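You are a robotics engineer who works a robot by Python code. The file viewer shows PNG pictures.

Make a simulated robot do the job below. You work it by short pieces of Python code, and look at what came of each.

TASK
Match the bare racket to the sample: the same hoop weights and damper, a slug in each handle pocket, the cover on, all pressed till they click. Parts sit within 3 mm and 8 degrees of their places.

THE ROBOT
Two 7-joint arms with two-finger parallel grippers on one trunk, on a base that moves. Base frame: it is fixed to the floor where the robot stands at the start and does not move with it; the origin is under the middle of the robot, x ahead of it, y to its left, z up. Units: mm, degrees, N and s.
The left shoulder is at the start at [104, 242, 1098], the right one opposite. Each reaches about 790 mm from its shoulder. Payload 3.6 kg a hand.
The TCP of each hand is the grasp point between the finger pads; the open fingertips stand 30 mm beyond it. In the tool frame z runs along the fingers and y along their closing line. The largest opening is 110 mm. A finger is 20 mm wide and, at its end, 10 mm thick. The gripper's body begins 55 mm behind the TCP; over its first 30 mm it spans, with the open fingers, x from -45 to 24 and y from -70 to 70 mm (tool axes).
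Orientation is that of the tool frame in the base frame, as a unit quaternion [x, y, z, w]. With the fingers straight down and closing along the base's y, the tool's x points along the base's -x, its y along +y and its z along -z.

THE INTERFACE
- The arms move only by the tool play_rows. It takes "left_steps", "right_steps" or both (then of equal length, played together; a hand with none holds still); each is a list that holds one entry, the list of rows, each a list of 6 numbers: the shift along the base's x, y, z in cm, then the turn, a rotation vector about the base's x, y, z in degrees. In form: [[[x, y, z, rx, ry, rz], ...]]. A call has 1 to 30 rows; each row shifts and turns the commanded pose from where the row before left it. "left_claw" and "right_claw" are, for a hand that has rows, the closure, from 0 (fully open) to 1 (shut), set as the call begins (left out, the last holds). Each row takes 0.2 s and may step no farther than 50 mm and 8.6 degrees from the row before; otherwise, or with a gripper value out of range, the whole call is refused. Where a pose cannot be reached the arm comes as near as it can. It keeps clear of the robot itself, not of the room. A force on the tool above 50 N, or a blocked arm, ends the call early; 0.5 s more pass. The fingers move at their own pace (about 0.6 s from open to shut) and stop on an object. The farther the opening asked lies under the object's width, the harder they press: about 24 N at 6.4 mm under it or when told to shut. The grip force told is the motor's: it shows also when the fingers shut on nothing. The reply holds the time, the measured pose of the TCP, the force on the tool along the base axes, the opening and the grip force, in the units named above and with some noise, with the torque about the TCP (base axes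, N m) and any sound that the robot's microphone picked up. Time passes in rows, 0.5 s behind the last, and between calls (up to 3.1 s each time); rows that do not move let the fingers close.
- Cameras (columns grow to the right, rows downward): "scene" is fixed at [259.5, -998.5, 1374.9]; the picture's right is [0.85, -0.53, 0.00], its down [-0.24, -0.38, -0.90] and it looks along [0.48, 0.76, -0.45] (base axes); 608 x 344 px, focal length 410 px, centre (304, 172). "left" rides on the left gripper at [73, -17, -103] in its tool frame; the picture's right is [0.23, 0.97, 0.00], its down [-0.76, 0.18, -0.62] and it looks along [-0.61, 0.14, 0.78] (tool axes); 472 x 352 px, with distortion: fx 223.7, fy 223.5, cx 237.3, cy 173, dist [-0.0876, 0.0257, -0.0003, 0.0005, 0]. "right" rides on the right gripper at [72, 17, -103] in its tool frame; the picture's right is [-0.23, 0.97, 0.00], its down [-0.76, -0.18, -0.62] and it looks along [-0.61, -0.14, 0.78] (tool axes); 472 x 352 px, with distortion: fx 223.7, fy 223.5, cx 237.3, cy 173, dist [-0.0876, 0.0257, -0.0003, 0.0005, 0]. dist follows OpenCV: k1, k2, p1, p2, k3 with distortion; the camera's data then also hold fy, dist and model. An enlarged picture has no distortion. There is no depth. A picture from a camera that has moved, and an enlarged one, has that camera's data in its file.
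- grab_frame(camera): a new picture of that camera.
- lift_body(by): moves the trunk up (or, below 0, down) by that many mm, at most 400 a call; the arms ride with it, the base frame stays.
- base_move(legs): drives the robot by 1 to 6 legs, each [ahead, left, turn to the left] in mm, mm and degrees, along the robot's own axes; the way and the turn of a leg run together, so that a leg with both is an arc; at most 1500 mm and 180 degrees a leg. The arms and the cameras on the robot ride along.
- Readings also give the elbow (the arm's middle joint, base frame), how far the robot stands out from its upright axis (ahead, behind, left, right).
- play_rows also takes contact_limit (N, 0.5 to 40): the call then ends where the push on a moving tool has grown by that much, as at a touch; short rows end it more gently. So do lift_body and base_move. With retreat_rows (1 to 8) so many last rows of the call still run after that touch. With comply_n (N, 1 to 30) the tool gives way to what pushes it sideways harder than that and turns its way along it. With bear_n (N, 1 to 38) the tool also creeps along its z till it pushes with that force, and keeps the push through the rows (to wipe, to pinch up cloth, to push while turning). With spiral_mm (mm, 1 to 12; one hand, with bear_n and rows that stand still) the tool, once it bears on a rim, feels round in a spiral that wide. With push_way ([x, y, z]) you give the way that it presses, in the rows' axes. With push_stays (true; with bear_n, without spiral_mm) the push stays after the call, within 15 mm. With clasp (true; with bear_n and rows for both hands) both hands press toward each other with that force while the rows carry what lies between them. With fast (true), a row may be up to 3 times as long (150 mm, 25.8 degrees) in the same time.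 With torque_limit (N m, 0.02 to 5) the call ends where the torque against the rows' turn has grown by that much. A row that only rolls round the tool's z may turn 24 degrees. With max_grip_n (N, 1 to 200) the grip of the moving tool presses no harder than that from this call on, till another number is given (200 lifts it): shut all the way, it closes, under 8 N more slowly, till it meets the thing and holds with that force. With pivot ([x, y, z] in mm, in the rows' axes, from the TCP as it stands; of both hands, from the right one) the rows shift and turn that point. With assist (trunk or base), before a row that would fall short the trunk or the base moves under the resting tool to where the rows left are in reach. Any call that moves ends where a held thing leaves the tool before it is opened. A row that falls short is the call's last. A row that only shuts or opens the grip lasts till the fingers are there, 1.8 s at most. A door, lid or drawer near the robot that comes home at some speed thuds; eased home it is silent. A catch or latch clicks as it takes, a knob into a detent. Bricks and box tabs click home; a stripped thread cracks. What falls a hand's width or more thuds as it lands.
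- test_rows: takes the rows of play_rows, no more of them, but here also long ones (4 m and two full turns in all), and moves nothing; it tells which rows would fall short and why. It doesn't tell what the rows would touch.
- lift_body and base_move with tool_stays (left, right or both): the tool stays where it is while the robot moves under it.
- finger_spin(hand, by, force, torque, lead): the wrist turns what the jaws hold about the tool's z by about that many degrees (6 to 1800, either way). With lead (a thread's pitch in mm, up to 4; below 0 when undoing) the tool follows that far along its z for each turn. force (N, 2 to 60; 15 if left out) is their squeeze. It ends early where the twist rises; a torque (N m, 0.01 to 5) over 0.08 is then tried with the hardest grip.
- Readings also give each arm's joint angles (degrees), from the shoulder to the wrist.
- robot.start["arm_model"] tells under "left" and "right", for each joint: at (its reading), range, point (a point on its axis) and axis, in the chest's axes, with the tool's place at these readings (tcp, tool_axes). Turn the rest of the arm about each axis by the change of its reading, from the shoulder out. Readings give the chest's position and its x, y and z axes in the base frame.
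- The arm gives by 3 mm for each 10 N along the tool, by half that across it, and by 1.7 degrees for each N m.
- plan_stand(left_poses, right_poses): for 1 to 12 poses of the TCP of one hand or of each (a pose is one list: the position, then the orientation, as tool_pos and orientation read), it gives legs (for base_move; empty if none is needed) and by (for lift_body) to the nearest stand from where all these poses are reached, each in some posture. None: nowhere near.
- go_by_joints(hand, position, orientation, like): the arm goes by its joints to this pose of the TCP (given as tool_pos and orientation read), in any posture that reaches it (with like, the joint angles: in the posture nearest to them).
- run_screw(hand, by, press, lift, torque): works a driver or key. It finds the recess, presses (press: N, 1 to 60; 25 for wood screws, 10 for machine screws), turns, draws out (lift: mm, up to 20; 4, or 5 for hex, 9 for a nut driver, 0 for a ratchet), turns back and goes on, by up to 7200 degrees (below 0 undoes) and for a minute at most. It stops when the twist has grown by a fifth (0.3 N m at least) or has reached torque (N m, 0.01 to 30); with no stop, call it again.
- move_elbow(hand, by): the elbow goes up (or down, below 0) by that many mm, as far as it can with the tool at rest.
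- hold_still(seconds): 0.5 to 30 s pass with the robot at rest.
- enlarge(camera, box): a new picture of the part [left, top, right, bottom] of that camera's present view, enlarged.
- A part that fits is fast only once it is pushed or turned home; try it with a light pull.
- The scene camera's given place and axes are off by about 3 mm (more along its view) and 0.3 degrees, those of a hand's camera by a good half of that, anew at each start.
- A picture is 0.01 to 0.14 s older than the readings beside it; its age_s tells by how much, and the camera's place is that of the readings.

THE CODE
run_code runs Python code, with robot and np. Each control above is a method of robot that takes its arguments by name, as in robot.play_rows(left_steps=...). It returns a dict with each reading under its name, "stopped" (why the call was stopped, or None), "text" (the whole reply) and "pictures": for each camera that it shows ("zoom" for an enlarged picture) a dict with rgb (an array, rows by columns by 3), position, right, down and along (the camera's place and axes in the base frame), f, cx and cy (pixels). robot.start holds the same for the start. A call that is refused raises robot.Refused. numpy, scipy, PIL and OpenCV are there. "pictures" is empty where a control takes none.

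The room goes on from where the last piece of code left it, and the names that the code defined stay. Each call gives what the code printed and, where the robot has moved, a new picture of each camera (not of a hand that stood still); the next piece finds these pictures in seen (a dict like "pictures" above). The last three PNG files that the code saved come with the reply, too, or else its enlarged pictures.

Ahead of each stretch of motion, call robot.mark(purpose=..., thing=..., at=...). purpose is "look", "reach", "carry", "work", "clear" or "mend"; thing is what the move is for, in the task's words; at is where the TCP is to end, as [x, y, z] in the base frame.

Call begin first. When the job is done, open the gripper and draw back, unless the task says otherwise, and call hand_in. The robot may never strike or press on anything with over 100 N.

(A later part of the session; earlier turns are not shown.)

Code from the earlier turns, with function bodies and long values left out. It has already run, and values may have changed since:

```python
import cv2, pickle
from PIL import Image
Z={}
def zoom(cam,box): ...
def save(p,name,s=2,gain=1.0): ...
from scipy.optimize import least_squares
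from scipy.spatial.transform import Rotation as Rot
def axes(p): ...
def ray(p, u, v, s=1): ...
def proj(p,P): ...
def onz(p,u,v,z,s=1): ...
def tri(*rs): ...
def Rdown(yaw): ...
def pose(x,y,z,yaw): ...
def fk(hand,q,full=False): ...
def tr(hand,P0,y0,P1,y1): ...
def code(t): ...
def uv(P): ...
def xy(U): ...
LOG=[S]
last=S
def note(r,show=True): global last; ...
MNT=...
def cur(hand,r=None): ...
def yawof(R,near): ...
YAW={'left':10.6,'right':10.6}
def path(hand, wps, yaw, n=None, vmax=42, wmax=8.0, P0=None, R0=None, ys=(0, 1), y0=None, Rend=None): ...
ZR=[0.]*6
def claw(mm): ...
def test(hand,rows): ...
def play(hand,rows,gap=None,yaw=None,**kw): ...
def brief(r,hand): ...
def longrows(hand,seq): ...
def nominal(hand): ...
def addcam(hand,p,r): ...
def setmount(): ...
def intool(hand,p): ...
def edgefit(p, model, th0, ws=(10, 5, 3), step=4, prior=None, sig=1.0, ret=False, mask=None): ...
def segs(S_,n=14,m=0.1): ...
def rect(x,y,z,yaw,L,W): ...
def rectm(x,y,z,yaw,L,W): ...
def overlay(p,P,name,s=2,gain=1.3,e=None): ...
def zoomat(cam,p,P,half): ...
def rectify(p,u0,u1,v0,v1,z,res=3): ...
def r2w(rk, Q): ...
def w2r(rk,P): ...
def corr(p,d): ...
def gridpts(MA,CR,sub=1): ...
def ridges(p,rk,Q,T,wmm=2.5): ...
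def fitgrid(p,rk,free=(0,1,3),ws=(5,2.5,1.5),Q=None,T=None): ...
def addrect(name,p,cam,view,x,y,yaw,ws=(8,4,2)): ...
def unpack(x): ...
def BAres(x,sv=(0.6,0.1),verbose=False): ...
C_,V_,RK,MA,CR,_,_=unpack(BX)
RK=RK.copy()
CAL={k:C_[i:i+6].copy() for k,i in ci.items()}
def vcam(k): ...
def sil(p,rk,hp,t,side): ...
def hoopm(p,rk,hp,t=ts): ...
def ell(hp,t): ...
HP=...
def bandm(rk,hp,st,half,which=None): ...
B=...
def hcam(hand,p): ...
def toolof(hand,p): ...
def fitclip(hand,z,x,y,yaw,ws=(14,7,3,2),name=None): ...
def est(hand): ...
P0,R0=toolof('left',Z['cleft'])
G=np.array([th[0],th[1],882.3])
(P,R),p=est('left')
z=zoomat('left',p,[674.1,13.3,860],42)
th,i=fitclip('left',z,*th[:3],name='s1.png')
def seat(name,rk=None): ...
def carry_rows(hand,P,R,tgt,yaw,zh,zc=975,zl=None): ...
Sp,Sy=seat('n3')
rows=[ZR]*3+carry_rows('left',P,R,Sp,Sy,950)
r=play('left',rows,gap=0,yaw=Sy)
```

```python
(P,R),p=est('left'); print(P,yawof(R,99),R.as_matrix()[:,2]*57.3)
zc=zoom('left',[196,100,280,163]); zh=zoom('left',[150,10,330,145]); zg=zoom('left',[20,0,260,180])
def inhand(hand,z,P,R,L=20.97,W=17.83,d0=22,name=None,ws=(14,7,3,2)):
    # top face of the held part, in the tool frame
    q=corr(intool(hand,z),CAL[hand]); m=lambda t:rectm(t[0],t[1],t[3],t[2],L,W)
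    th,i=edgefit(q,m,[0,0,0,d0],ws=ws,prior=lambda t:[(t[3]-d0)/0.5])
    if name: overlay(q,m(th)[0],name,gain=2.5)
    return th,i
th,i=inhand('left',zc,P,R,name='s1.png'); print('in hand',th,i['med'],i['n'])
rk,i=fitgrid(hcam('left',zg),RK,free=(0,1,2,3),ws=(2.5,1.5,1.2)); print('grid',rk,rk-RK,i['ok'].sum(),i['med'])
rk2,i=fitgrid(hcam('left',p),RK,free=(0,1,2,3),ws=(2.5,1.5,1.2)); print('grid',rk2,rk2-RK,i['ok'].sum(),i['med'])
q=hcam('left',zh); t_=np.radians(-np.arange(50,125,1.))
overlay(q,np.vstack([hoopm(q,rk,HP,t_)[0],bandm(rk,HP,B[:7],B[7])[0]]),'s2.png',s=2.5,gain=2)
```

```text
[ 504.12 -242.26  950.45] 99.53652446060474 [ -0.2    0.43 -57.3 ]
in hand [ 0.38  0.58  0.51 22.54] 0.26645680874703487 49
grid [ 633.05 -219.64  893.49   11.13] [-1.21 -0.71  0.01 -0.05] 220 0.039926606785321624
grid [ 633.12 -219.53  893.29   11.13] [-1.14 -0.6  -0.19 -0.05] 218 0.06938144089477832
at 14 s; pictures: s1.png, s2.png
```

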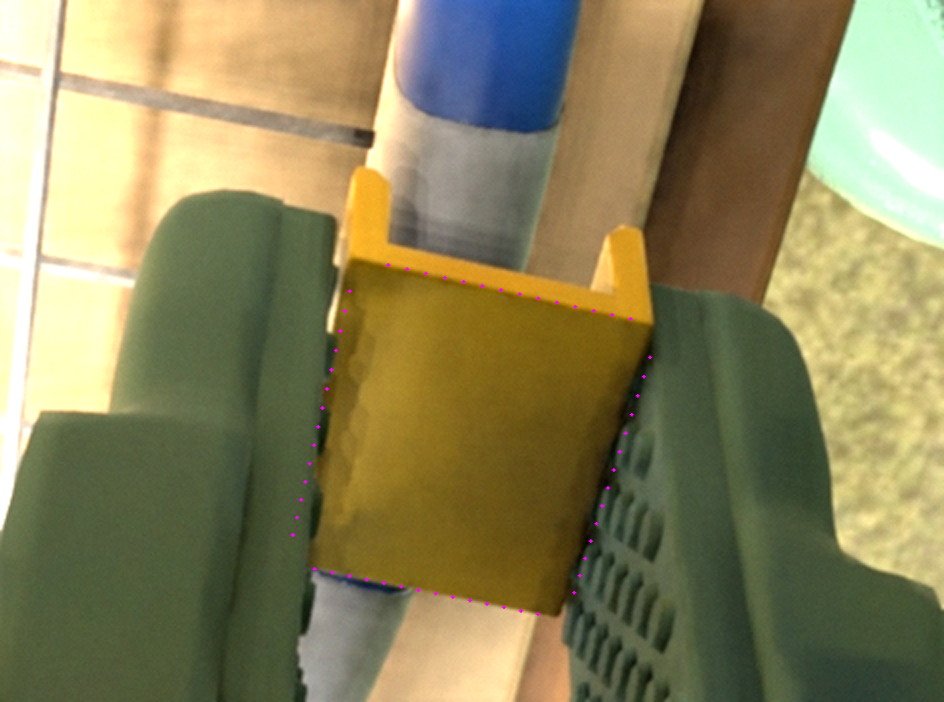

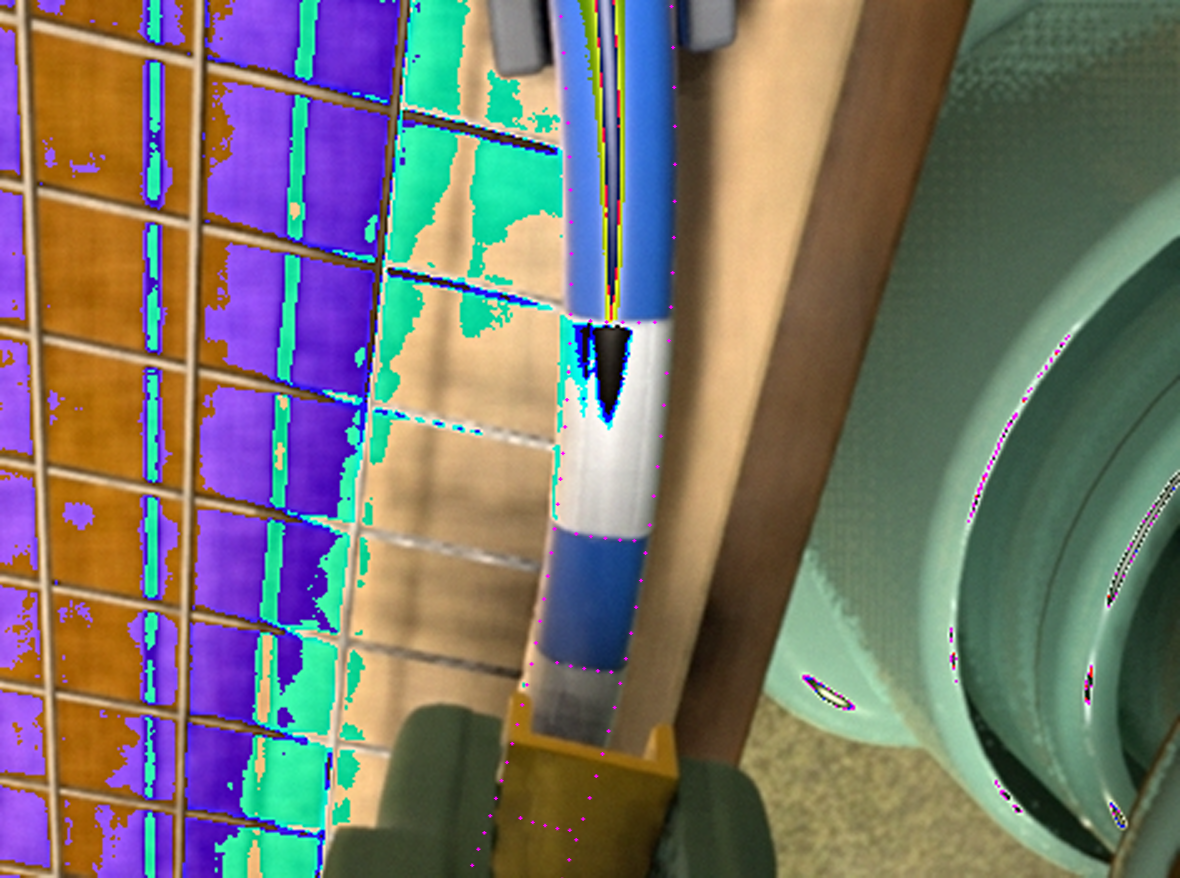

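```python
def overlay(p,P,name,s=2,gain=1.3,e=None):
    im=np.clip(p['rgb'].astype(float)*gain,0,255).astype(np.uint8); im=cv2.resize(im,None,fx=s,fy=s,interpolation=cv2.INTER_CUBIC)
    for a in proj(p,P)*s-0.5:
        if np.abs(a).max()<5000: cv2.circle(im,(int(round(a[0]*8)),int(round(a[1]*8))),10,(255,0,255),-1,cv2.LINE_AA,3)
    Image.fromarray(im).save(name)
qt=corr(intool('left',zc),CAL['left'])
print([onz(qt,*c,22.5,2) for c in [(351,262),(653,324),(559,615)]])
def onx(p,u,v,x,s=1):
    o,d=ray(p,u,v,s); return o+d*(x-o[0])/d[0]
print([onx(qt,*c,10.87,2) for c in [(351,262),(653,324),(388,244),(614,294),(390,186),(607,238),(373,170),(358,168),(622,226),(637,230)]])
def localhoop(hand,z,rk,name,tw=22,mask=None):
    # sideways and lengthways shift of the hoop at a seat, from its outline and seat edges
    q=hcam(hand,z); t0=B[int(name[1])-1]*(1 if name[0]=='f' else -1)
    Sp,Sy=seat(name,rk); c,s=np.cos(np.radians(Sy)),np.sin(np.radians(Sy))
    t_=np.radians(t0+np.arange(-tw,tw+.1,0.7))
    a=hoopm(q,rk,HP,t_); b=bandm(rk,HP,B[:7],B[7])
    k=np.linalg.norm(b[0]-Sp,axis=1)<55; P=np.vstack([a[0],b[0][k]]);T=np.vstack([a[1],b[1][k]])
    n=len(t_); N=ell(HP,t_)[2]; N=r2w(rk,N)-r2w(rk,N*0); W=np.vstack([N,-N,np.zeros((k.sum(),3))])
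    m=lambda t:(P+np.array([c*t[0]-s*t[1],s*t[0]+c*t[1],0])+W*t[2],T)
    th,i=edgefit(q,m,[0,0,0],ws=(4,2.5,2),prior=lambda t:t/2,mask=mask)
    return th,i,m,q
th2,i,m,q=localhoop('left',zh,rk,'n3',mask=lambda a:a[:,1]<275); print(th2,i['med'],i['n'])
overlay(q,m(th2)[0],'s2.png',s=2.5,gain=1.8)
```

```text
[array([10.65, -8.56, 22.5 ]), array([10.81,  9.14, 22.5 ]), array([-9.89,  8.9 , 22.5 ])]
[array([10.87, -8.58, 22.05]), array([10.87,  9.11, 22.37]), array([10.87, -6.53, 25.33]), array([10.87,  6.93, 25.15]), array([10.87, -6.61, 33.19]), array([10.87,  6.85, 32.54]), array([10.87, -7.7 , 34.93]), array([10.87, -8.62, 34.75]), array([10.87,  7.91, 34.73]), array([10.87,  8.86, 34.62])]
[-0.   -0.57  0.43] 0.3309186690560623 77
at 14 s; pictures: s2.png
```

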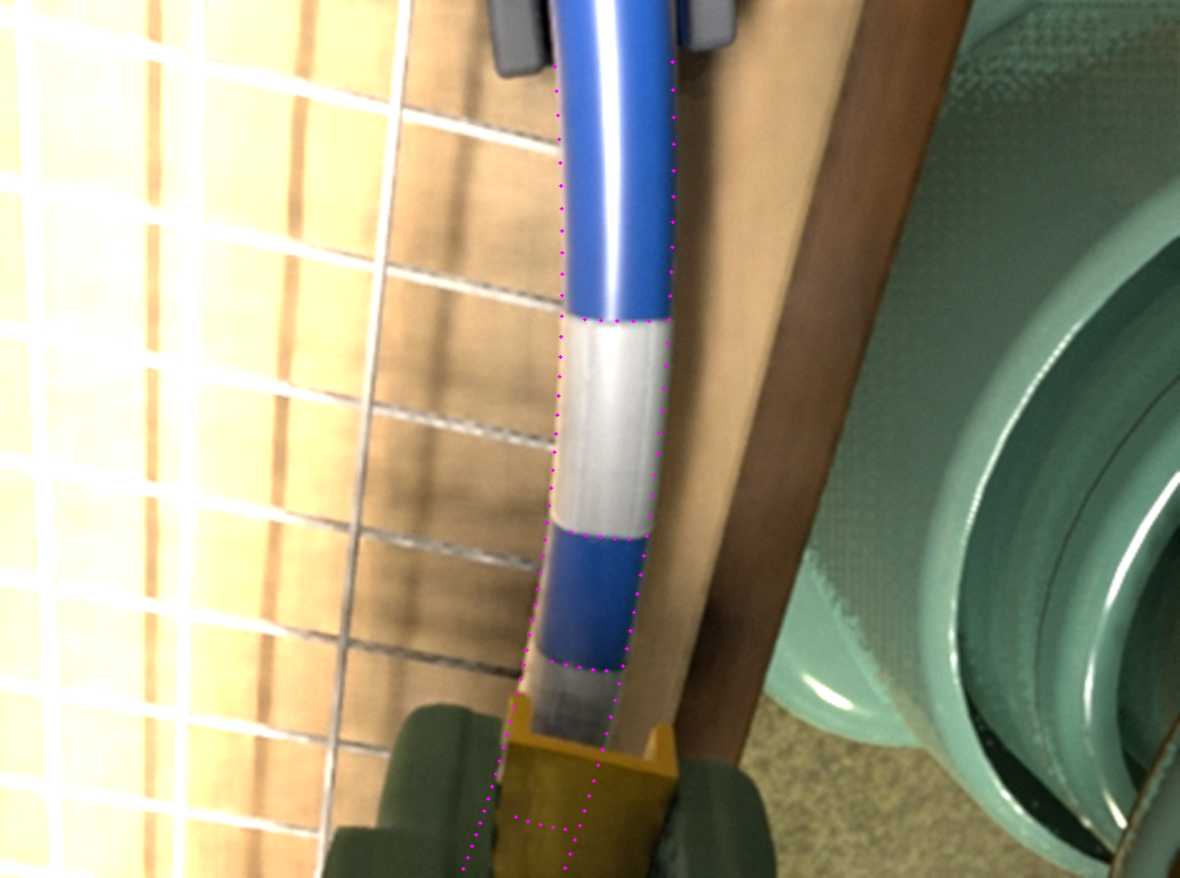

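```python
def press_rows(P,R,T,yaw,extra=5.0,slow=1.5,zfix=7):
    # T: TCP place with the part seated
    D=np.array(T)-P; dr=(Rdown(yaw)*R.inv()).as_rotvec(degrees=True); h=-D[2]
    k=2; rows=[[D[0]/k/10,D[1]/k/10,-zfix/k/10]+list(dr/k)]*k
    rest=h-zfix-2; n=max(1,int(np.ceil(rest/4)))
    rows+=[[0,0,-rest/n/10,0,0,0]]*n
    m=int(np.ceil((extra+2)/slow)); rows+=[[0,0,-(extra+2)/m/10,0,0,0]]*m
    return [[float(v) for v in r] for r in rows]
Sp,Sy=seat('n3',rk); c,s=np.cos(np.radians(Sy)),np.sin(np.radians(Sy))
Sp=Sp+np.array([-s,c,0])*-0.45
T=Sp+[0,0,2.9]-Rdown(Sy).apply([0.38,0.25,22.3]); print(T,T-P,Sy)
rows=press_rows(P,R,T,Sy); print(np.array(rows))
robot.mark(purpose='work',thing='yellow hoop weight',at=[float(v) for v in T])
r=play('left',rows,yaw=Sy,contact_limit=18)
(P,R),p=est('left'); print(P,P-T)
zc=zoom('left',[180,80,300,170]); save(zc,'s1.png',gain=2.2)
rk,i=fitgrid(hcam('left',p),RK,free=(0,1,2,3),ws=(2.5,1.5,1.2)); print('grid',rk,rk-RK,i['ok'].sum(),i['med'])
```

```text
[ 505.   -241.4   930.06] [  0.88   0.87 -20.39] 99.56283738048803
[[ 0.04  0.04 -0.35 -0.22 -0.1   0.01]
 [ 0.04  0.04 -0.35 -0.22 -0.1   0.01]
 [ 0.    0.   -0.38  0.    0.    0.  ]
 [ 0.    0.   -0.38  0.    0.    0.  ]
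 [ 0.    0.   -0.38  0.    0.    0.  ]
 [ 0.    0.   -0.14  0.    0.    0.  ]
 [ 0.    0.   -0.14  0.    0.    0.  ]
 [ 0.    0.   -0.14  0.    0.    0.  ]
 [ 0.    0.   -0.14  0.    0.    0.  ]
 [ 0.    0.   -0.14  0.    0.    0.  ]]
t 15.8 left [ 505.2 -240.1  930.1] yaw 99.7 F [-1.5, 1.4, 13.0] T [0.08, 0.06, 0.03] gap 17.2 grip 24.2 q [106.9, 2.1, -88.0, 119.5, -121.7, 110.0, -9.2] stop None
   >> left joints allow a turn about the tool's z of: [80.0, -210.0]
   >> heard: snap
[ 505.08 -241.28  929.86] [ 0.08  0.12 -0.2 ]
grid [ 633.81 -219.74  893.89   11.18] [-0.44 -0.81  0.41  0.  ] 184 0.06748632769008067
at 16 s; pictures: scene, left, s1.png
```

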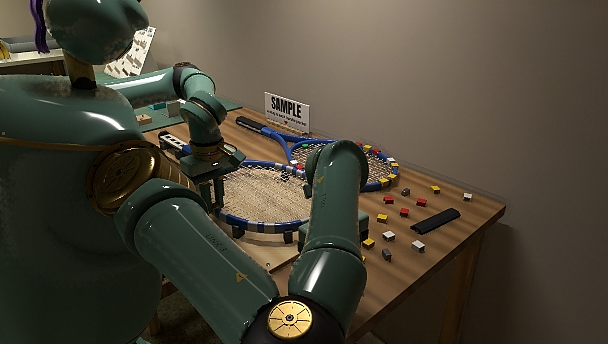

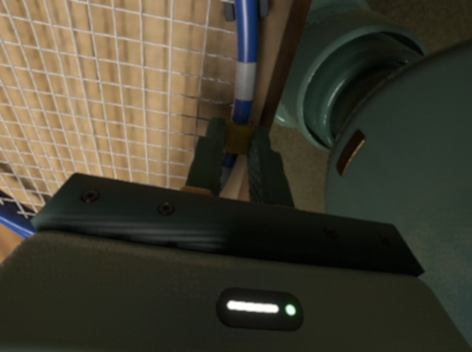

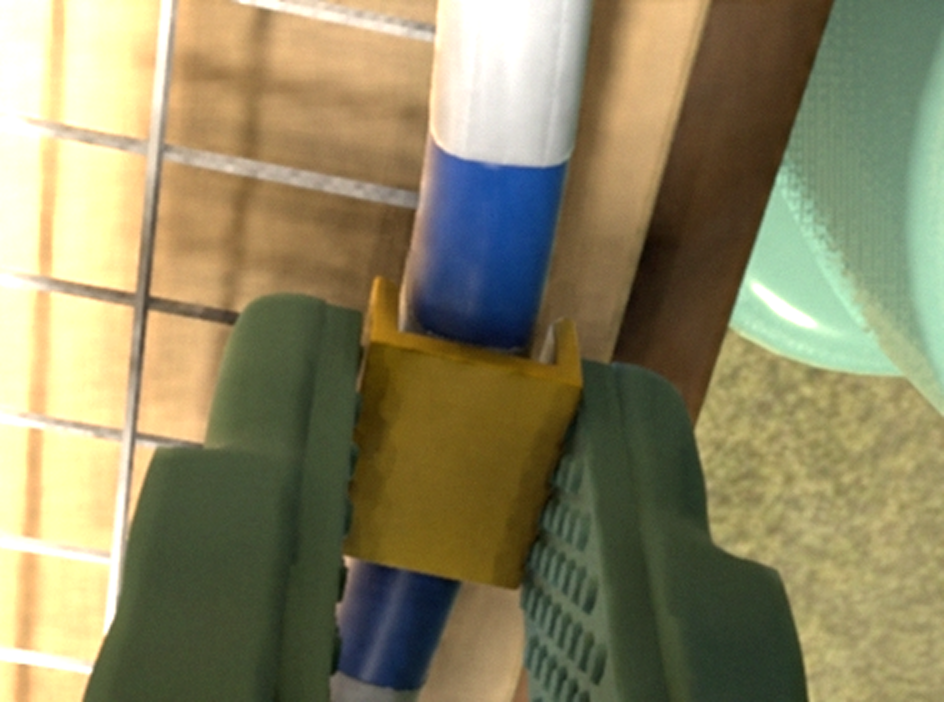

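```python
robot.mark(purpose='work',thing='yellow hoop weight',at=[float(v) for v in T])
r=play('left',[[0,0,0.2,0,0,0]]*2+[[0,0,0.1,0,0,0]]*2,contact_limit=18)
(P,R),p=est('left'); print(P,P-T)
rk,i=fitgrid(hcam('left',p),RK,free=(0,1,2,3),ws=(2.5,1.5,1.2)); print('grid',rk,rk-RK,i['ok'].sum(),i['med'])
zc=zoom('left',[180,80,300,170]); save(zc,'s1.png',gain=2.2)
```

```text
t 16.9 left [ 504.6 -240.7  930.3] yaw 99.7 F [0.3, -0.4, -1.5] T [0.0, 0.09, 0.05] gap 17.2 grip 23.9 q [107.1, 2.1, -87.8, 119.5, -121.4, 110.1, -9.3] stop None
   >> left joints allow a turn about the tool's z of: [80.0, -210.0]
[ 506.4  -240.76  932.8 ] [1.41 0.63 2.74]
grid [ 635.05 -218.65  895.88   11.35] [0.79 0.29 2.4  0.17] 178 0.07812540717052302
at 17 s; pictures: scene, s1.png
```

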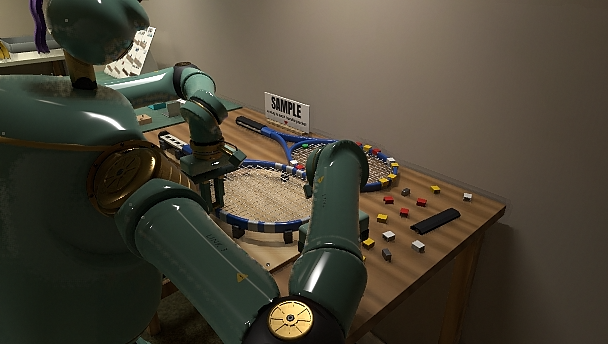

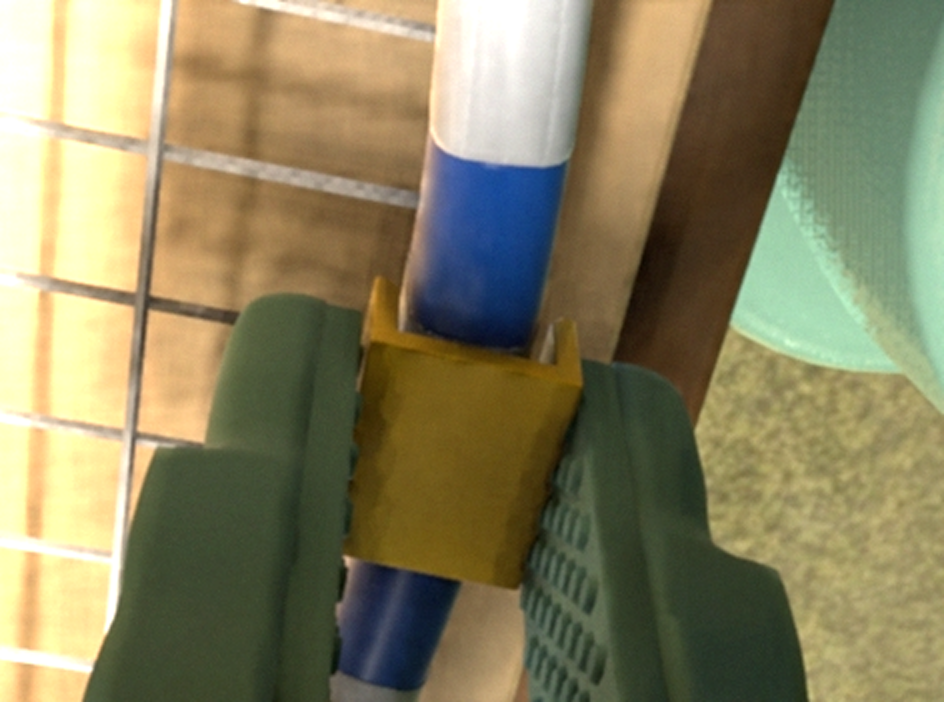

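```python
BEL={'left':[np.array([505.8,-240.6,931.0]),Rdown(99.6)],'right':[np.array([586.2,-574.0,923.3]),Rdown(-83.9)]}
def advance(hand,rows):
    P,R=BEL[hand]
    for w in rows: P=P+np.array(w[:3])*10; R=Rot.from_rotvec(w[3:],degrees=True)*R
    BEL[hand]=[P,R]
def fuse(hand,r,a=0.3):
    P,R=BEL[hand]; Pm,Rm=cur(hand,r)
    p=robot.grab_frame(camera=hand)['pictures'][hand]; Pc,Rc=toolof(hand,p)
    F=np.array(r[hand+'_contact_force']); give=F*[0.15,0.15,0.3] if np.linalg.norm(F)>2.5 else 0
    Pm=(Pm+Pc)/2-give; dr=((Rm*R.inv()).as_rotvec()+(Rc*R.inv()).as_rotvec())/2
    print('   reading-belief',Pm-P,np.degrees(dr))
    if np.linalg.norm(Pm-P)>3.5: a=1
    BEL[hand]=[P+a*(Pm-P),Rot.from_rotvec(a*dr)*R]
def play2(rowsd,gaps={},yaws={},**kw):
    n=max(len(v) for v in rowsd.values()); a={}
    for h,v in rowsd.items(): a[h+'_steps']=[v+[ZR]*(n-len(v))]
    for h,g in gaps.items(): a[h+'_claw']=claw(g)
    t=robot.test_rows(**{k:v for k,v in a.items() if k.endswith('steps')})['text']
    if not t.startswith('every') and not kw.pop('force',False): print('NOT PLAYED:',t); raise RuntimeError(t)
    r=robot.play_rows(**a,**kw); note(r,False); YAW.update(yaws)
    for h,v in rowsd.items():
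        advance(h,v); brief(r,h); fuse(h,r,1 if r['stopped'] else 0.3)
    return r
def play(hand,rows,gap=None,yaw=None,**kw):
    return play2({hand:rows},{} if gap is None else {hand:gap},{} if yaw is None else {hand:yaw},**kw)
def bpath(hand,wps,yaw,**kw): return path(hand,wps,yaw,P0=BEL[hand][0],R0=BEL[hand][1],**kw)
def bcam(hand,p):
    P,R=BEL[hand]; t,A=MNT[hand]; q=dict(p); q['position']=P+R.apply(t); q['right'],q['down'],q['along']=A@R.as_matrix().T
    return corr(q,CAL[hand])
hcam=bcam
def frame(h): return robot.grab_frame(camera=h)['pictures'][h]
def goto_rows(hand,tgt,yaw,zh,zl=965,zc=975,ys=(0.08,0.92)):
    P=BEL[hand][0]
    return bpath(hand,[[P[0],P[1],zl],[tgt[0],tgt[1],zc],[tgt[0],tgt[1],zh]],yaw,ys=ys)
rows=[ZR]*2+goto_rows('left',[692.3,232.5],79,915)
robot.mark(purpose='reach',thing='slug',at=[692,232,886])
r=play('left',rows,gap=28,yaw=79)
p=frame('left'); z=zoomat('left',bcam('left',p),[692.3,232.5,863],42); save(z,'s1.png',gain=1.5)
```

```text
t 21.6 left [692.5 231.6 915.9] yaw 79.1 F [-0.1, 0.4, -0.2] T [0.0, -0.01, 0.0] gap 28.0 grip 0.0 q [114.0, 54.5, -104.7, 80.0, -114.5, 102.2, -118.9] stop None
   >> left joints allow a turn about the tool's z of: [50.0, -310.0]
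   reading-belief [-1.01 -0.88  0.64] [-0.3  -0.2   0.06]
at 22 s; pictures: scene, left, s1.png
```

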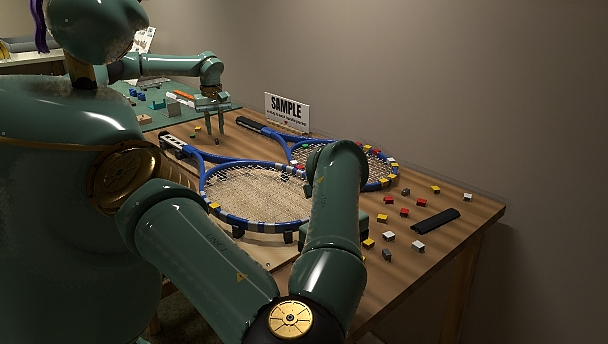

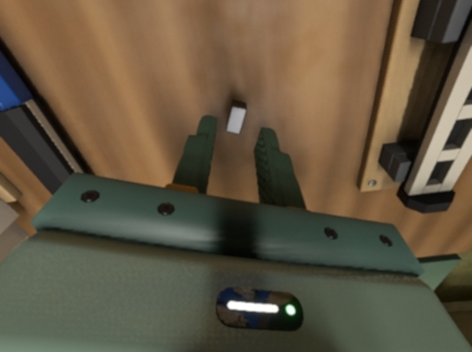

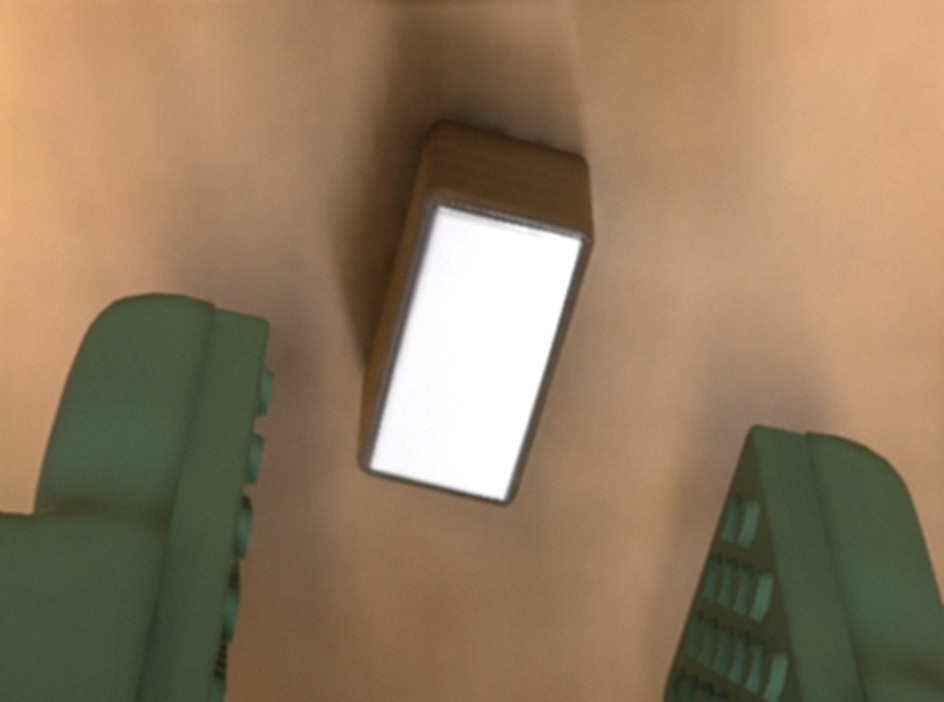

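```python
q=bcam('left',z)
m=lambda t:rectm(t[0],t[1],863.6,t[2],t[3],t[4])
th,i=edgefit(q,m,[692.3,232.5,79,19.5,9.5],ws=(8,4,2)); print(th,i['med']); SDp=th
print('bottom',[onz(q,*c,849.3,2) for c in [(440,121),(585,157)]],'outer top',[onz(q,*c,863,2) for c in [(430,195),(594,236),(512,505),(362,471)]])
print([uv(c) for c in rect(*th[:2],0,th[2],21.5,11)])
def pocketm(rk,t,which=range(4)):
    # t: a offset, first centre, pitch, height, L, W
    P=[];T=[]
    for j in which:
        C=[r2w(rk,c)[0] for c in rect(t[0],t[1]+j*t[2],t[3],90,t[4],t[5])]
        a,b=segs([(C[k],C[(k+1)%4]) for k in range(4)],n=8,m=0.15);P.append(a);T.append(b)
    return np.vstack(P),np.vstack(T)
PK=np.array([0,380.5,32.3,5.5,23,12.5])
print(w2r(RK,xy([577.3,46.3,899])))
Z['P3']=zoom('left',[372,60,472,215])
pv=[corr(Z['d3'],CAL['scene']),corr(Z['L2'],CAL['left']+V_[0]),corr(Z['Lp'],CAL['left']+V_[1])]
PK[:2]=w2r(RK,xy([577.3,46.3,899]))[0,:2]; PK[0]=0
for w in [(8,),(5,),(3,),(2,)]:
    obs=[]
    for p in pv:
        _,i=edgefit(p,lambda t:pocketm(RK,PK),[0.],ws=w,prior=lambda x:x); obs.append((p,i))
    def res(b):
        P=pocketm(RK,b)[0]
        return np.concatenate([((proj(p,P[i['ok']])-i['e'])*i['nrm']).sum(1) for p,i in obs])
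    f=least_squares(res,PK,loss='cauchy',f_scale=w[0]/4); PK=f.x; print(PK,np.median(np.abs(f.fun)))
overlay(pv[0],pocketm(RK,PK)[0],'s1.png',gain=1);overlay(pv[2],pocketm(RK,PK)[0],'s2.png',gain=1);overlay(bcam('left',Z['P3']),pocketm(RK,PK)[0],'s3.png',gain=1.3)
top=onz(pv[0],368,235,RK[2]+PK[3],2); f=least_squares(lambda z:proj(pv[0],[top[0],top[1],z[0]])[0]*2-[371,275],[890]); print('depth',top[2]-f.x)
```

```text
[692.57 231.99  77.41  20.1   10.01] 0.13486111158313246
bottom [array([695.35, 220.63, 849.3 ]), array([684.9 , 222.85, 849.3 ])] outer top [array([695.79, 220.64, 863.  ]), array([684.7 , 223.06, 863.  ]), array([689.33, 243.54, 863.  ]), array([700.2 , 241.22, 863.  ])]
[array([722.8 , 111.42,   0.  ]), array([732.91, 107.07,   0.  ]), array([724.4 ,  87.32,   0.  ]), array([714.3 ,  91.67,   0.  ])]
[[ -2.11 379.22   5.52]]
[ -0.64 381.82  32.53   3.95  22.87  13.18] 0.14252905148914352
[ -0.64 381.82  32.57   3.92  22.94  13.16] 0.12418496744246388
[ -0.64 381.82  32.57   3.93  22.93  13.14] 0.11622094519409677
[ -0.62 381.8   32.56   3.95  22.92  13.06] 0.0999026390551166
depth [6.69]
at 22 s; pictures: s1.png, s2.png, s3.png
```

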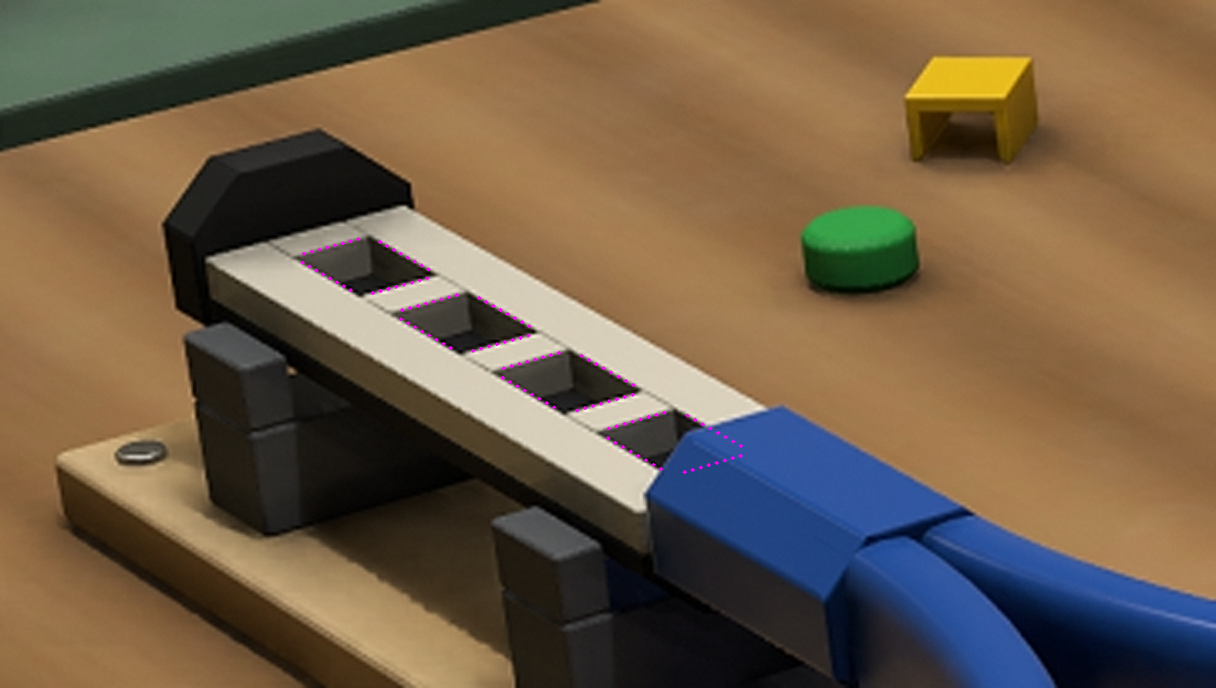

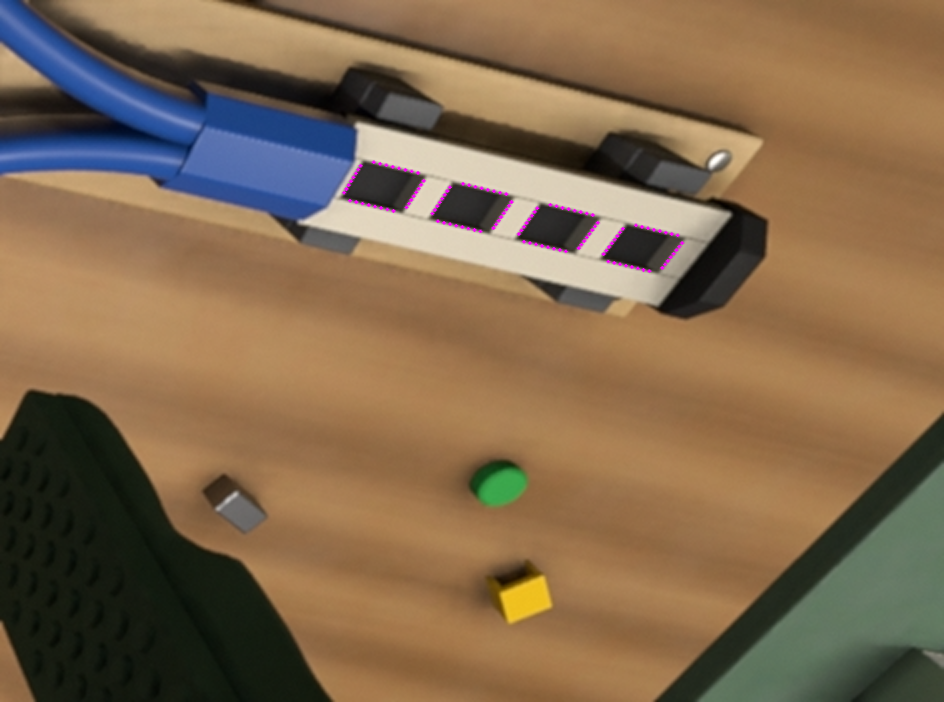

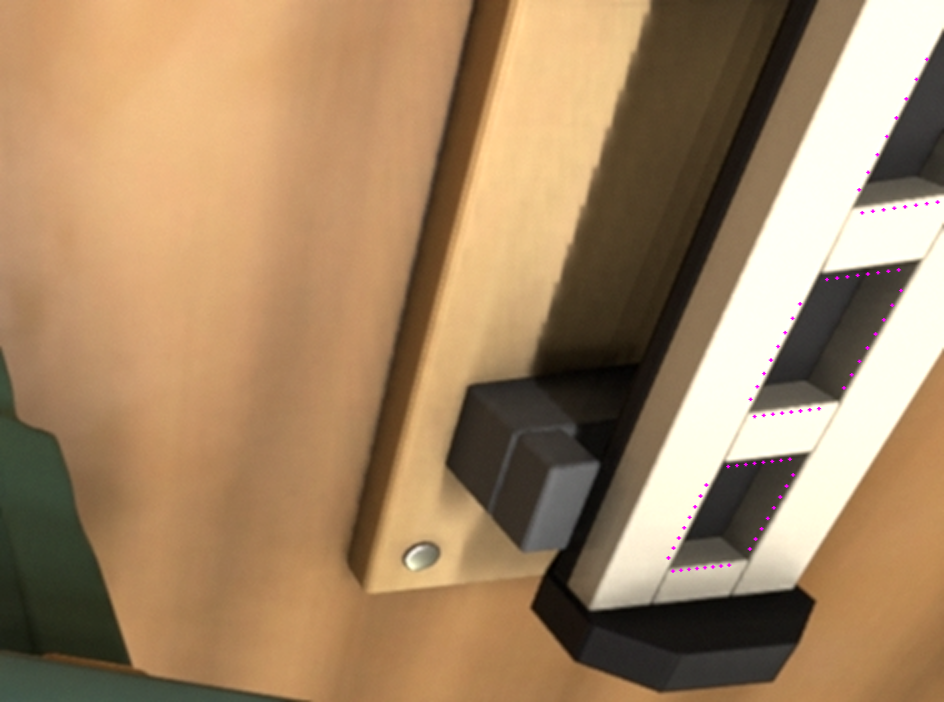

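```python
def pocket(j,rk=None):
    rk=RK if rk is None else rk
    return r2w(rk,[PK[0],PK[1]+(j-1)*PK[2],PK[3]])[0],rk[3]+90
def descend(hand,G,yaw,n=4):
    P=BEL[hand][0]
    return play(hand,bpath(hand,[[G[0],G[1],P[2]-0.45*(P[2]-G[2])],G],yaw,n=n,ys=(0,0.7)),yaw=yaw)
r=descend('left',[SDp[0],SDp[1],887.5],SDp[2])
z=zoom('left',[196,100,280,163]); q=corr(intool('left',z),CAL['left'])
m=lambda t:rectm(t[0],t[1],t[3],t[2],20.1,10.0)
th,i=edgefit(q,m,[0,0,0,23.9],ws=(14,7,3,2),prior=lambda t:[(t[3]-23.9)/0.5]); print(th,i['med']); overlay(q,m(th)[0],'s1.png',gain=1.6)
if np.abs(th[:2]).max()<2.5 and i['med']<0.6:
    Pp,Py=pocket(4)
    robot.mark(purpose='carry',thing='slug',at=[float(Pp[0]),float(Pp[1]),929.4])
    r=play('left',[ZR]*3+goto_rows('left',Pp,Py,948,zl=960,zc=968),gap=0,yaw=Py)
    z=zoom('left',[196,100,280,163]); zh=zoom('left',[150,0,330,150]); save(z,'s2.png',gain=1.6); overlay(bcam('left',zh),pocketm(RK,PK)[0],'s3.png',gain=1.2)
```

```text
t 22.8 left [692.3 233.2 887.2] yaw 77.7 F [-0.6, -0.1, 0.3] T [-0.03, 0.01, 0.02] gap 28.0 grip 0.0 q [110.4, 54.2, -104.4, 79.4, -114.2, 98.4, -118.9] stop None
   >> left joints allow a turn about the tool's z of: [50.0, -310.0]
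   reading-belief [-0.38  1.19 -0.08] [-0.32 -0.1   0.19]
[ 0.93  0.2   0.13 23.88] 0.11396193474680685
t 25.4 left [543.6 252.4 948.9] yaw 101.0 F [-0.7, 0.4, 0.6] T [0.0, -0.01, -0.03] gap 10.8 grip 24.8 q [124.6, 82.2, -105.1, 111.3, -123.8, 115.7, -99.0] stop None
   >> left joints allow a turn about the tool's z of: [70.0, -270.0]
   reading-belief [2.6  0.62 1.08] [ 0.05  0.04 -0.1 ]
at 25 s; pictures: scene, left, s1.png, s2.png, s3.png
```

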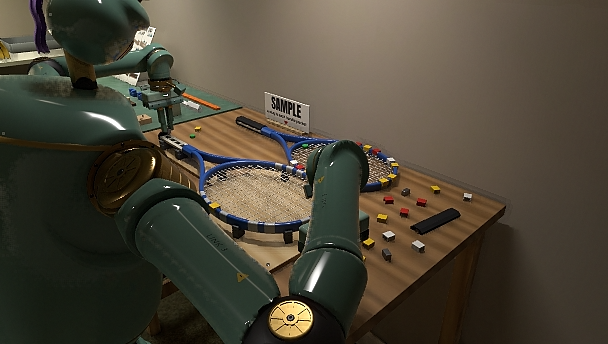

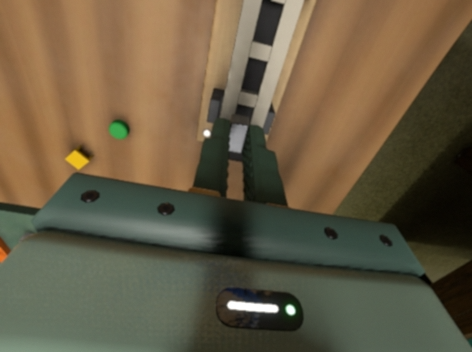

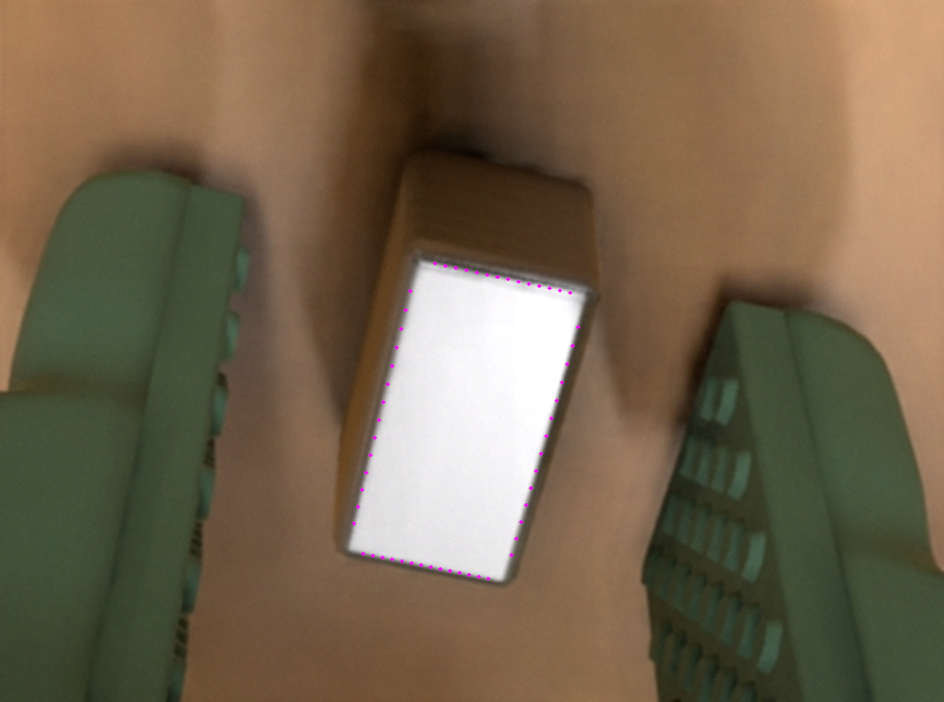

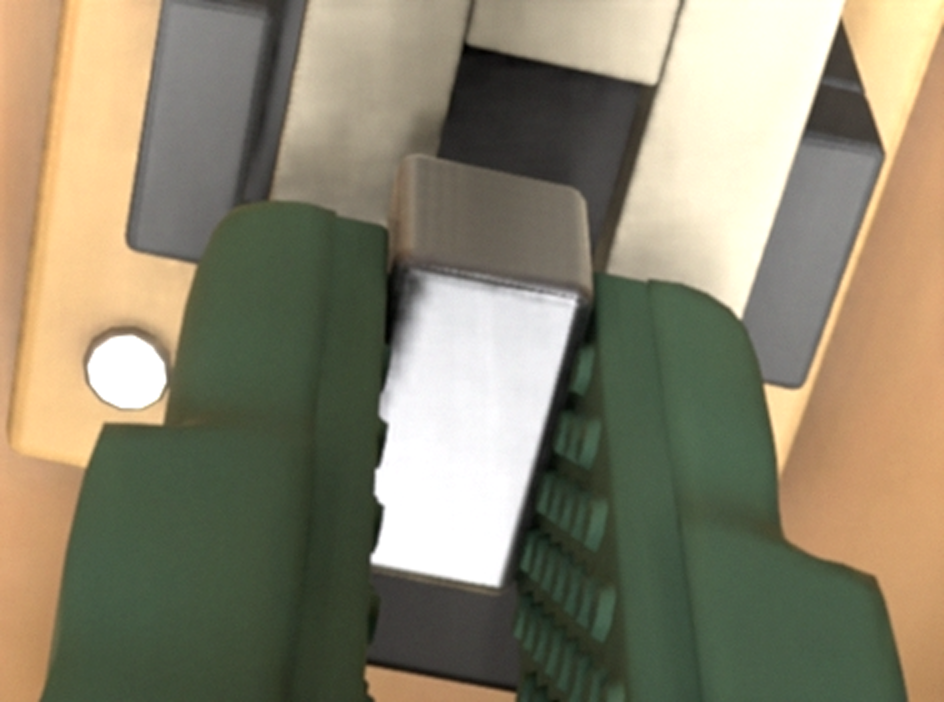

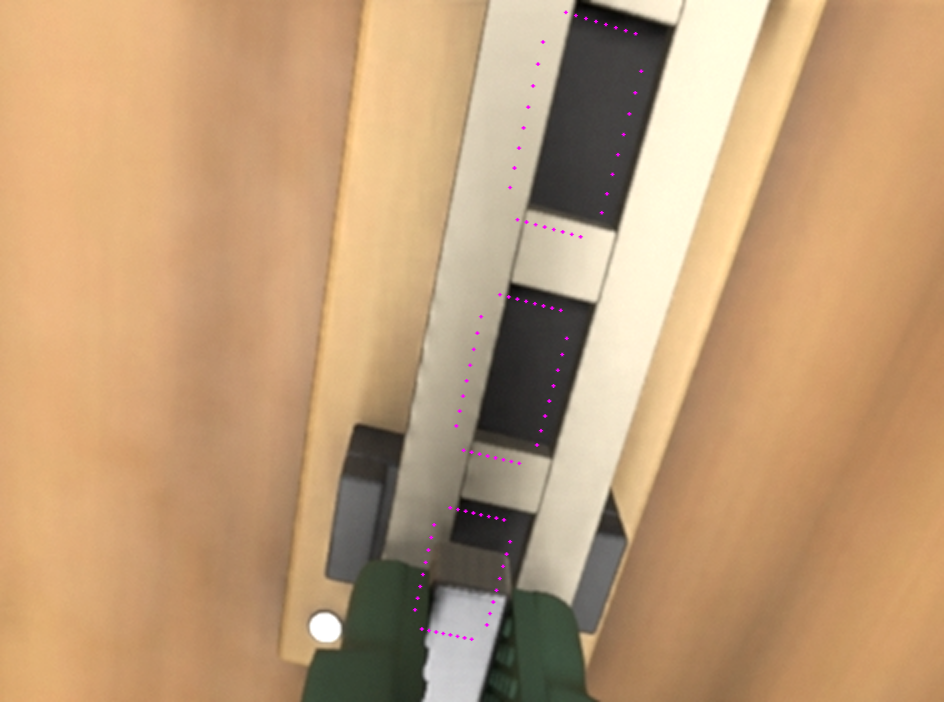

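```python
def fitpockets(hand,zh,which,mask=None,ws=(16,9,5,3,2),x0=None,name=None):
    q=bcam(hand,zh); Pc,_=pocket(3)
    P,T=pocketm(RK,PK,which)
    def m(t):
        Rz=Rot.from_euler('z',t[3],degrees=True); return Rz.apply(P-Pc)+Pc+t[:3],Rz.apply(T)
    th,i=edgefit(q,m,np.zeros(4) if x0 is None else x0,ws=ws,prior=lambda t:[t[2]/1.5,t[3]/0.5],mask=mask)
    if name: overlay(q,m(th)[0],name,gain=1.2)
    Rz=Rot.from_euler('z',th[3],degrees=True)
    return th,i,(lambda j:(Rz.apply(pocket(j)[0]-Pc)+Pc+th[:3],pocket(j)[1]+th[3]))
th,i,pk=fitpockets('left',zh,[1,2,3],mask=lambda a:a[:,1]<270,name='s1.png'); print(th,i['med'],i['n'],pk(4),BEL['left'][0])
qt=corr(intool('left',z),CAL['left'])
print([onz(qt,*c,23.9,2) for c in [(412,270),(577,300),(501,587)]],[onz(qt,*c,38.3,2) for c in [(408,155),(582,190)]])
print(toolof('left',zh)[0],last['left_tool_pos'])
Pf,Tf=fk('left',last['left_joint angles']); print(np.array(last['chest position'])+np.array(last['chest axes']).T@Pf)
for r_ in LOG[2:]:
    Pf,Tf=fk('left',r_['left_joint angles']); print(np.array(r_['chest position'])+np.array(r_['chest axes']).T@Pf-r_['left_tool_pos'],r_['chest position'],r_['left_elbow'])
```

```text
[-2.6  -2.35 -0.23  0.28] 0.2405542879166741 73 (array([537.94, 248.95, 897.2 ]), np.float64(101.4630692390543)) [541.48 251.51 948.32]
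[array([10.28, -4.97, 23.9 ]), array([10.61,  4.72, 23.9 ]), array([-9.58,  5.1 , 23.9 ])] [array([10.84, -5.59, 38.3 ]), array([11.06,  5.46, 38.3 ])]
[543.   251.49 949.27] [543.6, 252.4, 948.9]
[542.8  253.37 948.75]
[-0.91 -1.56  0.75] [275.6, -239.5, 1102.1] [450.0, 238.9, 1144.9]
[-0.69 -0.9   0.48] [275.6, -239.6, 1102.1] [472.6, 216.7, 1130.0]
[-1.08 -1.83  1.56] [275.6, -239.6, 1102.1] [478.5, 218.1, 1118.6]
[-0.68 -1.52  0.51] [275.5, -239.7, 1102.0] [559.9, 41.0, 1130.4]
[-0.88 -1.5   0.3 ] [275.0, -239.5, 1102.2] [560.0, 42.6, 1116.6]
[-0.13 -1.07  1.34] [275.7, -239.7, 1101.9] [558.7, 43.7, 1119.3]
[-1.66 -0.32  0.25] [275.6, -239.5, 1102.0] [403.9, 274.5, 1125.7]
[-0.38 -1.54  1.04] [275.6, -239.5, 1102.0] [407.9, 270.5, 1113.5]
[-0.8   0.97 -0.15] [276.4, -238.0, 1100.8] [258.7, 316.5, 1115.9]
at 25 s; pictures: s1.png
```

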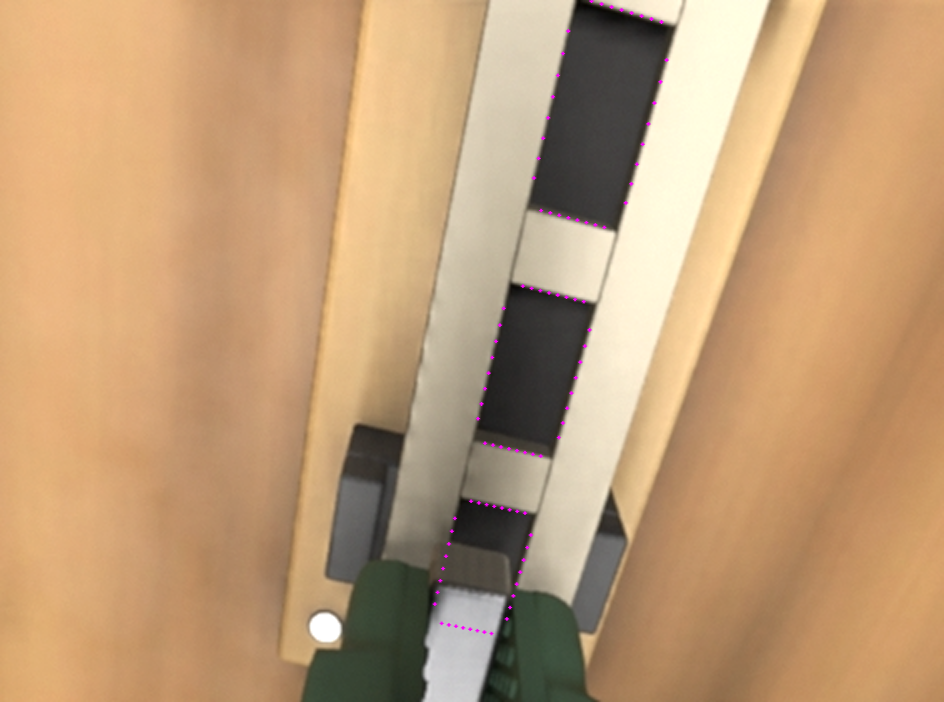

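```python
Pp,Py=pk(4); T=Pp+[0,0,8.2]-Rdown(Py).apply([0.45,0,23.9]); print(T)
r=play('left',bpath('left',[[T[0],T[1],939.2]],Py,n=3),yaw=Py); print(r['chest position'])
zh=zoom('left',[150,0,330,150])
th,i,pk=fitpockets('left',zh,[1,2,3],mask=lambda a:a[:,1]<270,name='s1.png'); print(th,i['med'],i['n'],pk(4),BEL['left'][0])
Pp,Py=pk(4); T=Pp+[0,0,8.2]-Rdown(Py).apply([0.45,0,23.9]); print(T,T-BEL['left'][0])
```

```text
[537.85 249.39 929.3 ]
t 26.4 left [538.3 250.2 941. ] yaw 101.8 F [-0.9, 0.0, 0.0] T [-0.05, -0.02, 0.01] gap 10.8 grip 24.0 q [123.4, 83.2, -105.3, 112.9, -123.8, 114.0, -97.0] stop None
   >> left joints allow a turn about the tool's z of: [70.0, -270.0]
   reading-belief [-0.08  0.67  1.85] [-0.01 -0.07  0.2 ]
[275.7, -238.3, 1101.3]
[-0.92 -1.64  0.17  0.16] 0.30183628147015273 71 (array([539.69, 249.67, 897.6 ]), np.float64(101.33810610760133)) [537.82 249.59 939.75]
[539.6  250.11 929.7 ] [  1.78   0.52 -10.06]
at 26 s; pictures: scene, left, s1.png
```

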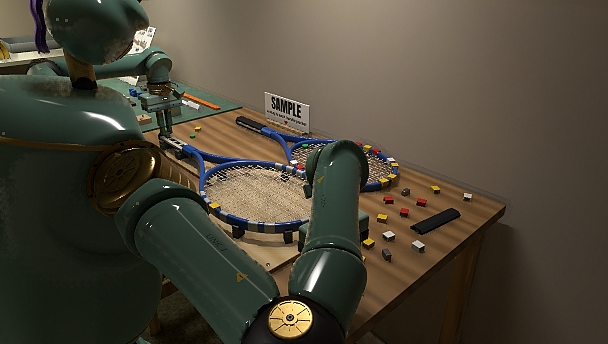

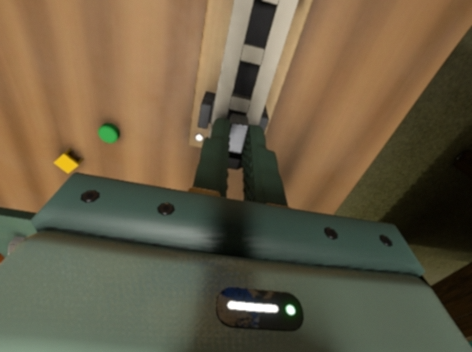

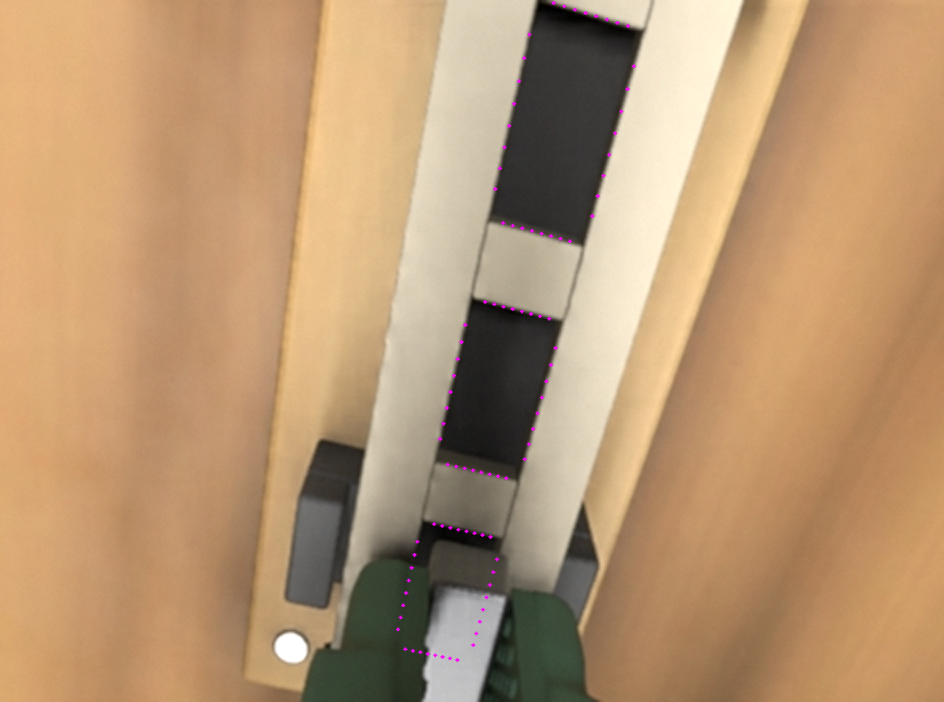

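```python
P,R=BEL['left']; D=T-P
rows=[[D[0]*0.045,D[1]*0.045,-0.05,0,0,0]]*2+[[0,0,-0.15,0,0,0]]*2+[[0,0,-0.2,0,0,0]]*3+[[0,0,-0.125,0,0,0]]*4
rows=[[float(v) for v in w] for w in rows]
robot.mark(purpose='work',thing='slug',at=[float(v) for v in T])
r=play('left',rows,contact_limit=16); print(r['chest position'])
zh=zoom('left',[150,0,330,150]); z=zoom('left',[196,100,280,163]); save(z,'s2.png',gain=1.6)
th,i,pk=fitpockets('left',zh,[1,2,3],mask=lambda a:a[:,1]<270,name='s1.png',x0=[-0.5,-1,-3,0]); print(th,i['med'],i['n'],pk(4),BEL['left'][0])
```

```text
t 28.6 left [538.9 249.4 935.2] yaw 101.6 F [-0.2, 0.6, -0.2] T [0.03, -0.03, -0.02] gap 10.8 grip 23.9 q [122.4, 83.0, -105.0, 112.8, -123.6, 113.0, -96.4] stop stopped in row 9 (left hand): the force on the tool changed by as much as was asked; the commanded pose now lies on the row's line, as far along as the tool got
   >> left joints allow a turn about the tool's z of: [70.0, -270.0]
   >> stopped in row 9 (left hand): the force on the tool changed by as much as was asked; the commanded pose now lies on the row's line, as far along as the tool got
   reading-belief [-0.6  -0.41 10.55] [ 0.09 -0.03  0.09]
[275.7, -238.4, 1101.2]
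[-1.4  -1.12  0.11  0.31] 0.2405403622075126 64 (array([539.12, 250.18, 897.54]), np.float64(101.48626211011894)) [538.83 249.66 935.31]
at 29 s; pictures: scene, left, s2.png, s1.png
```

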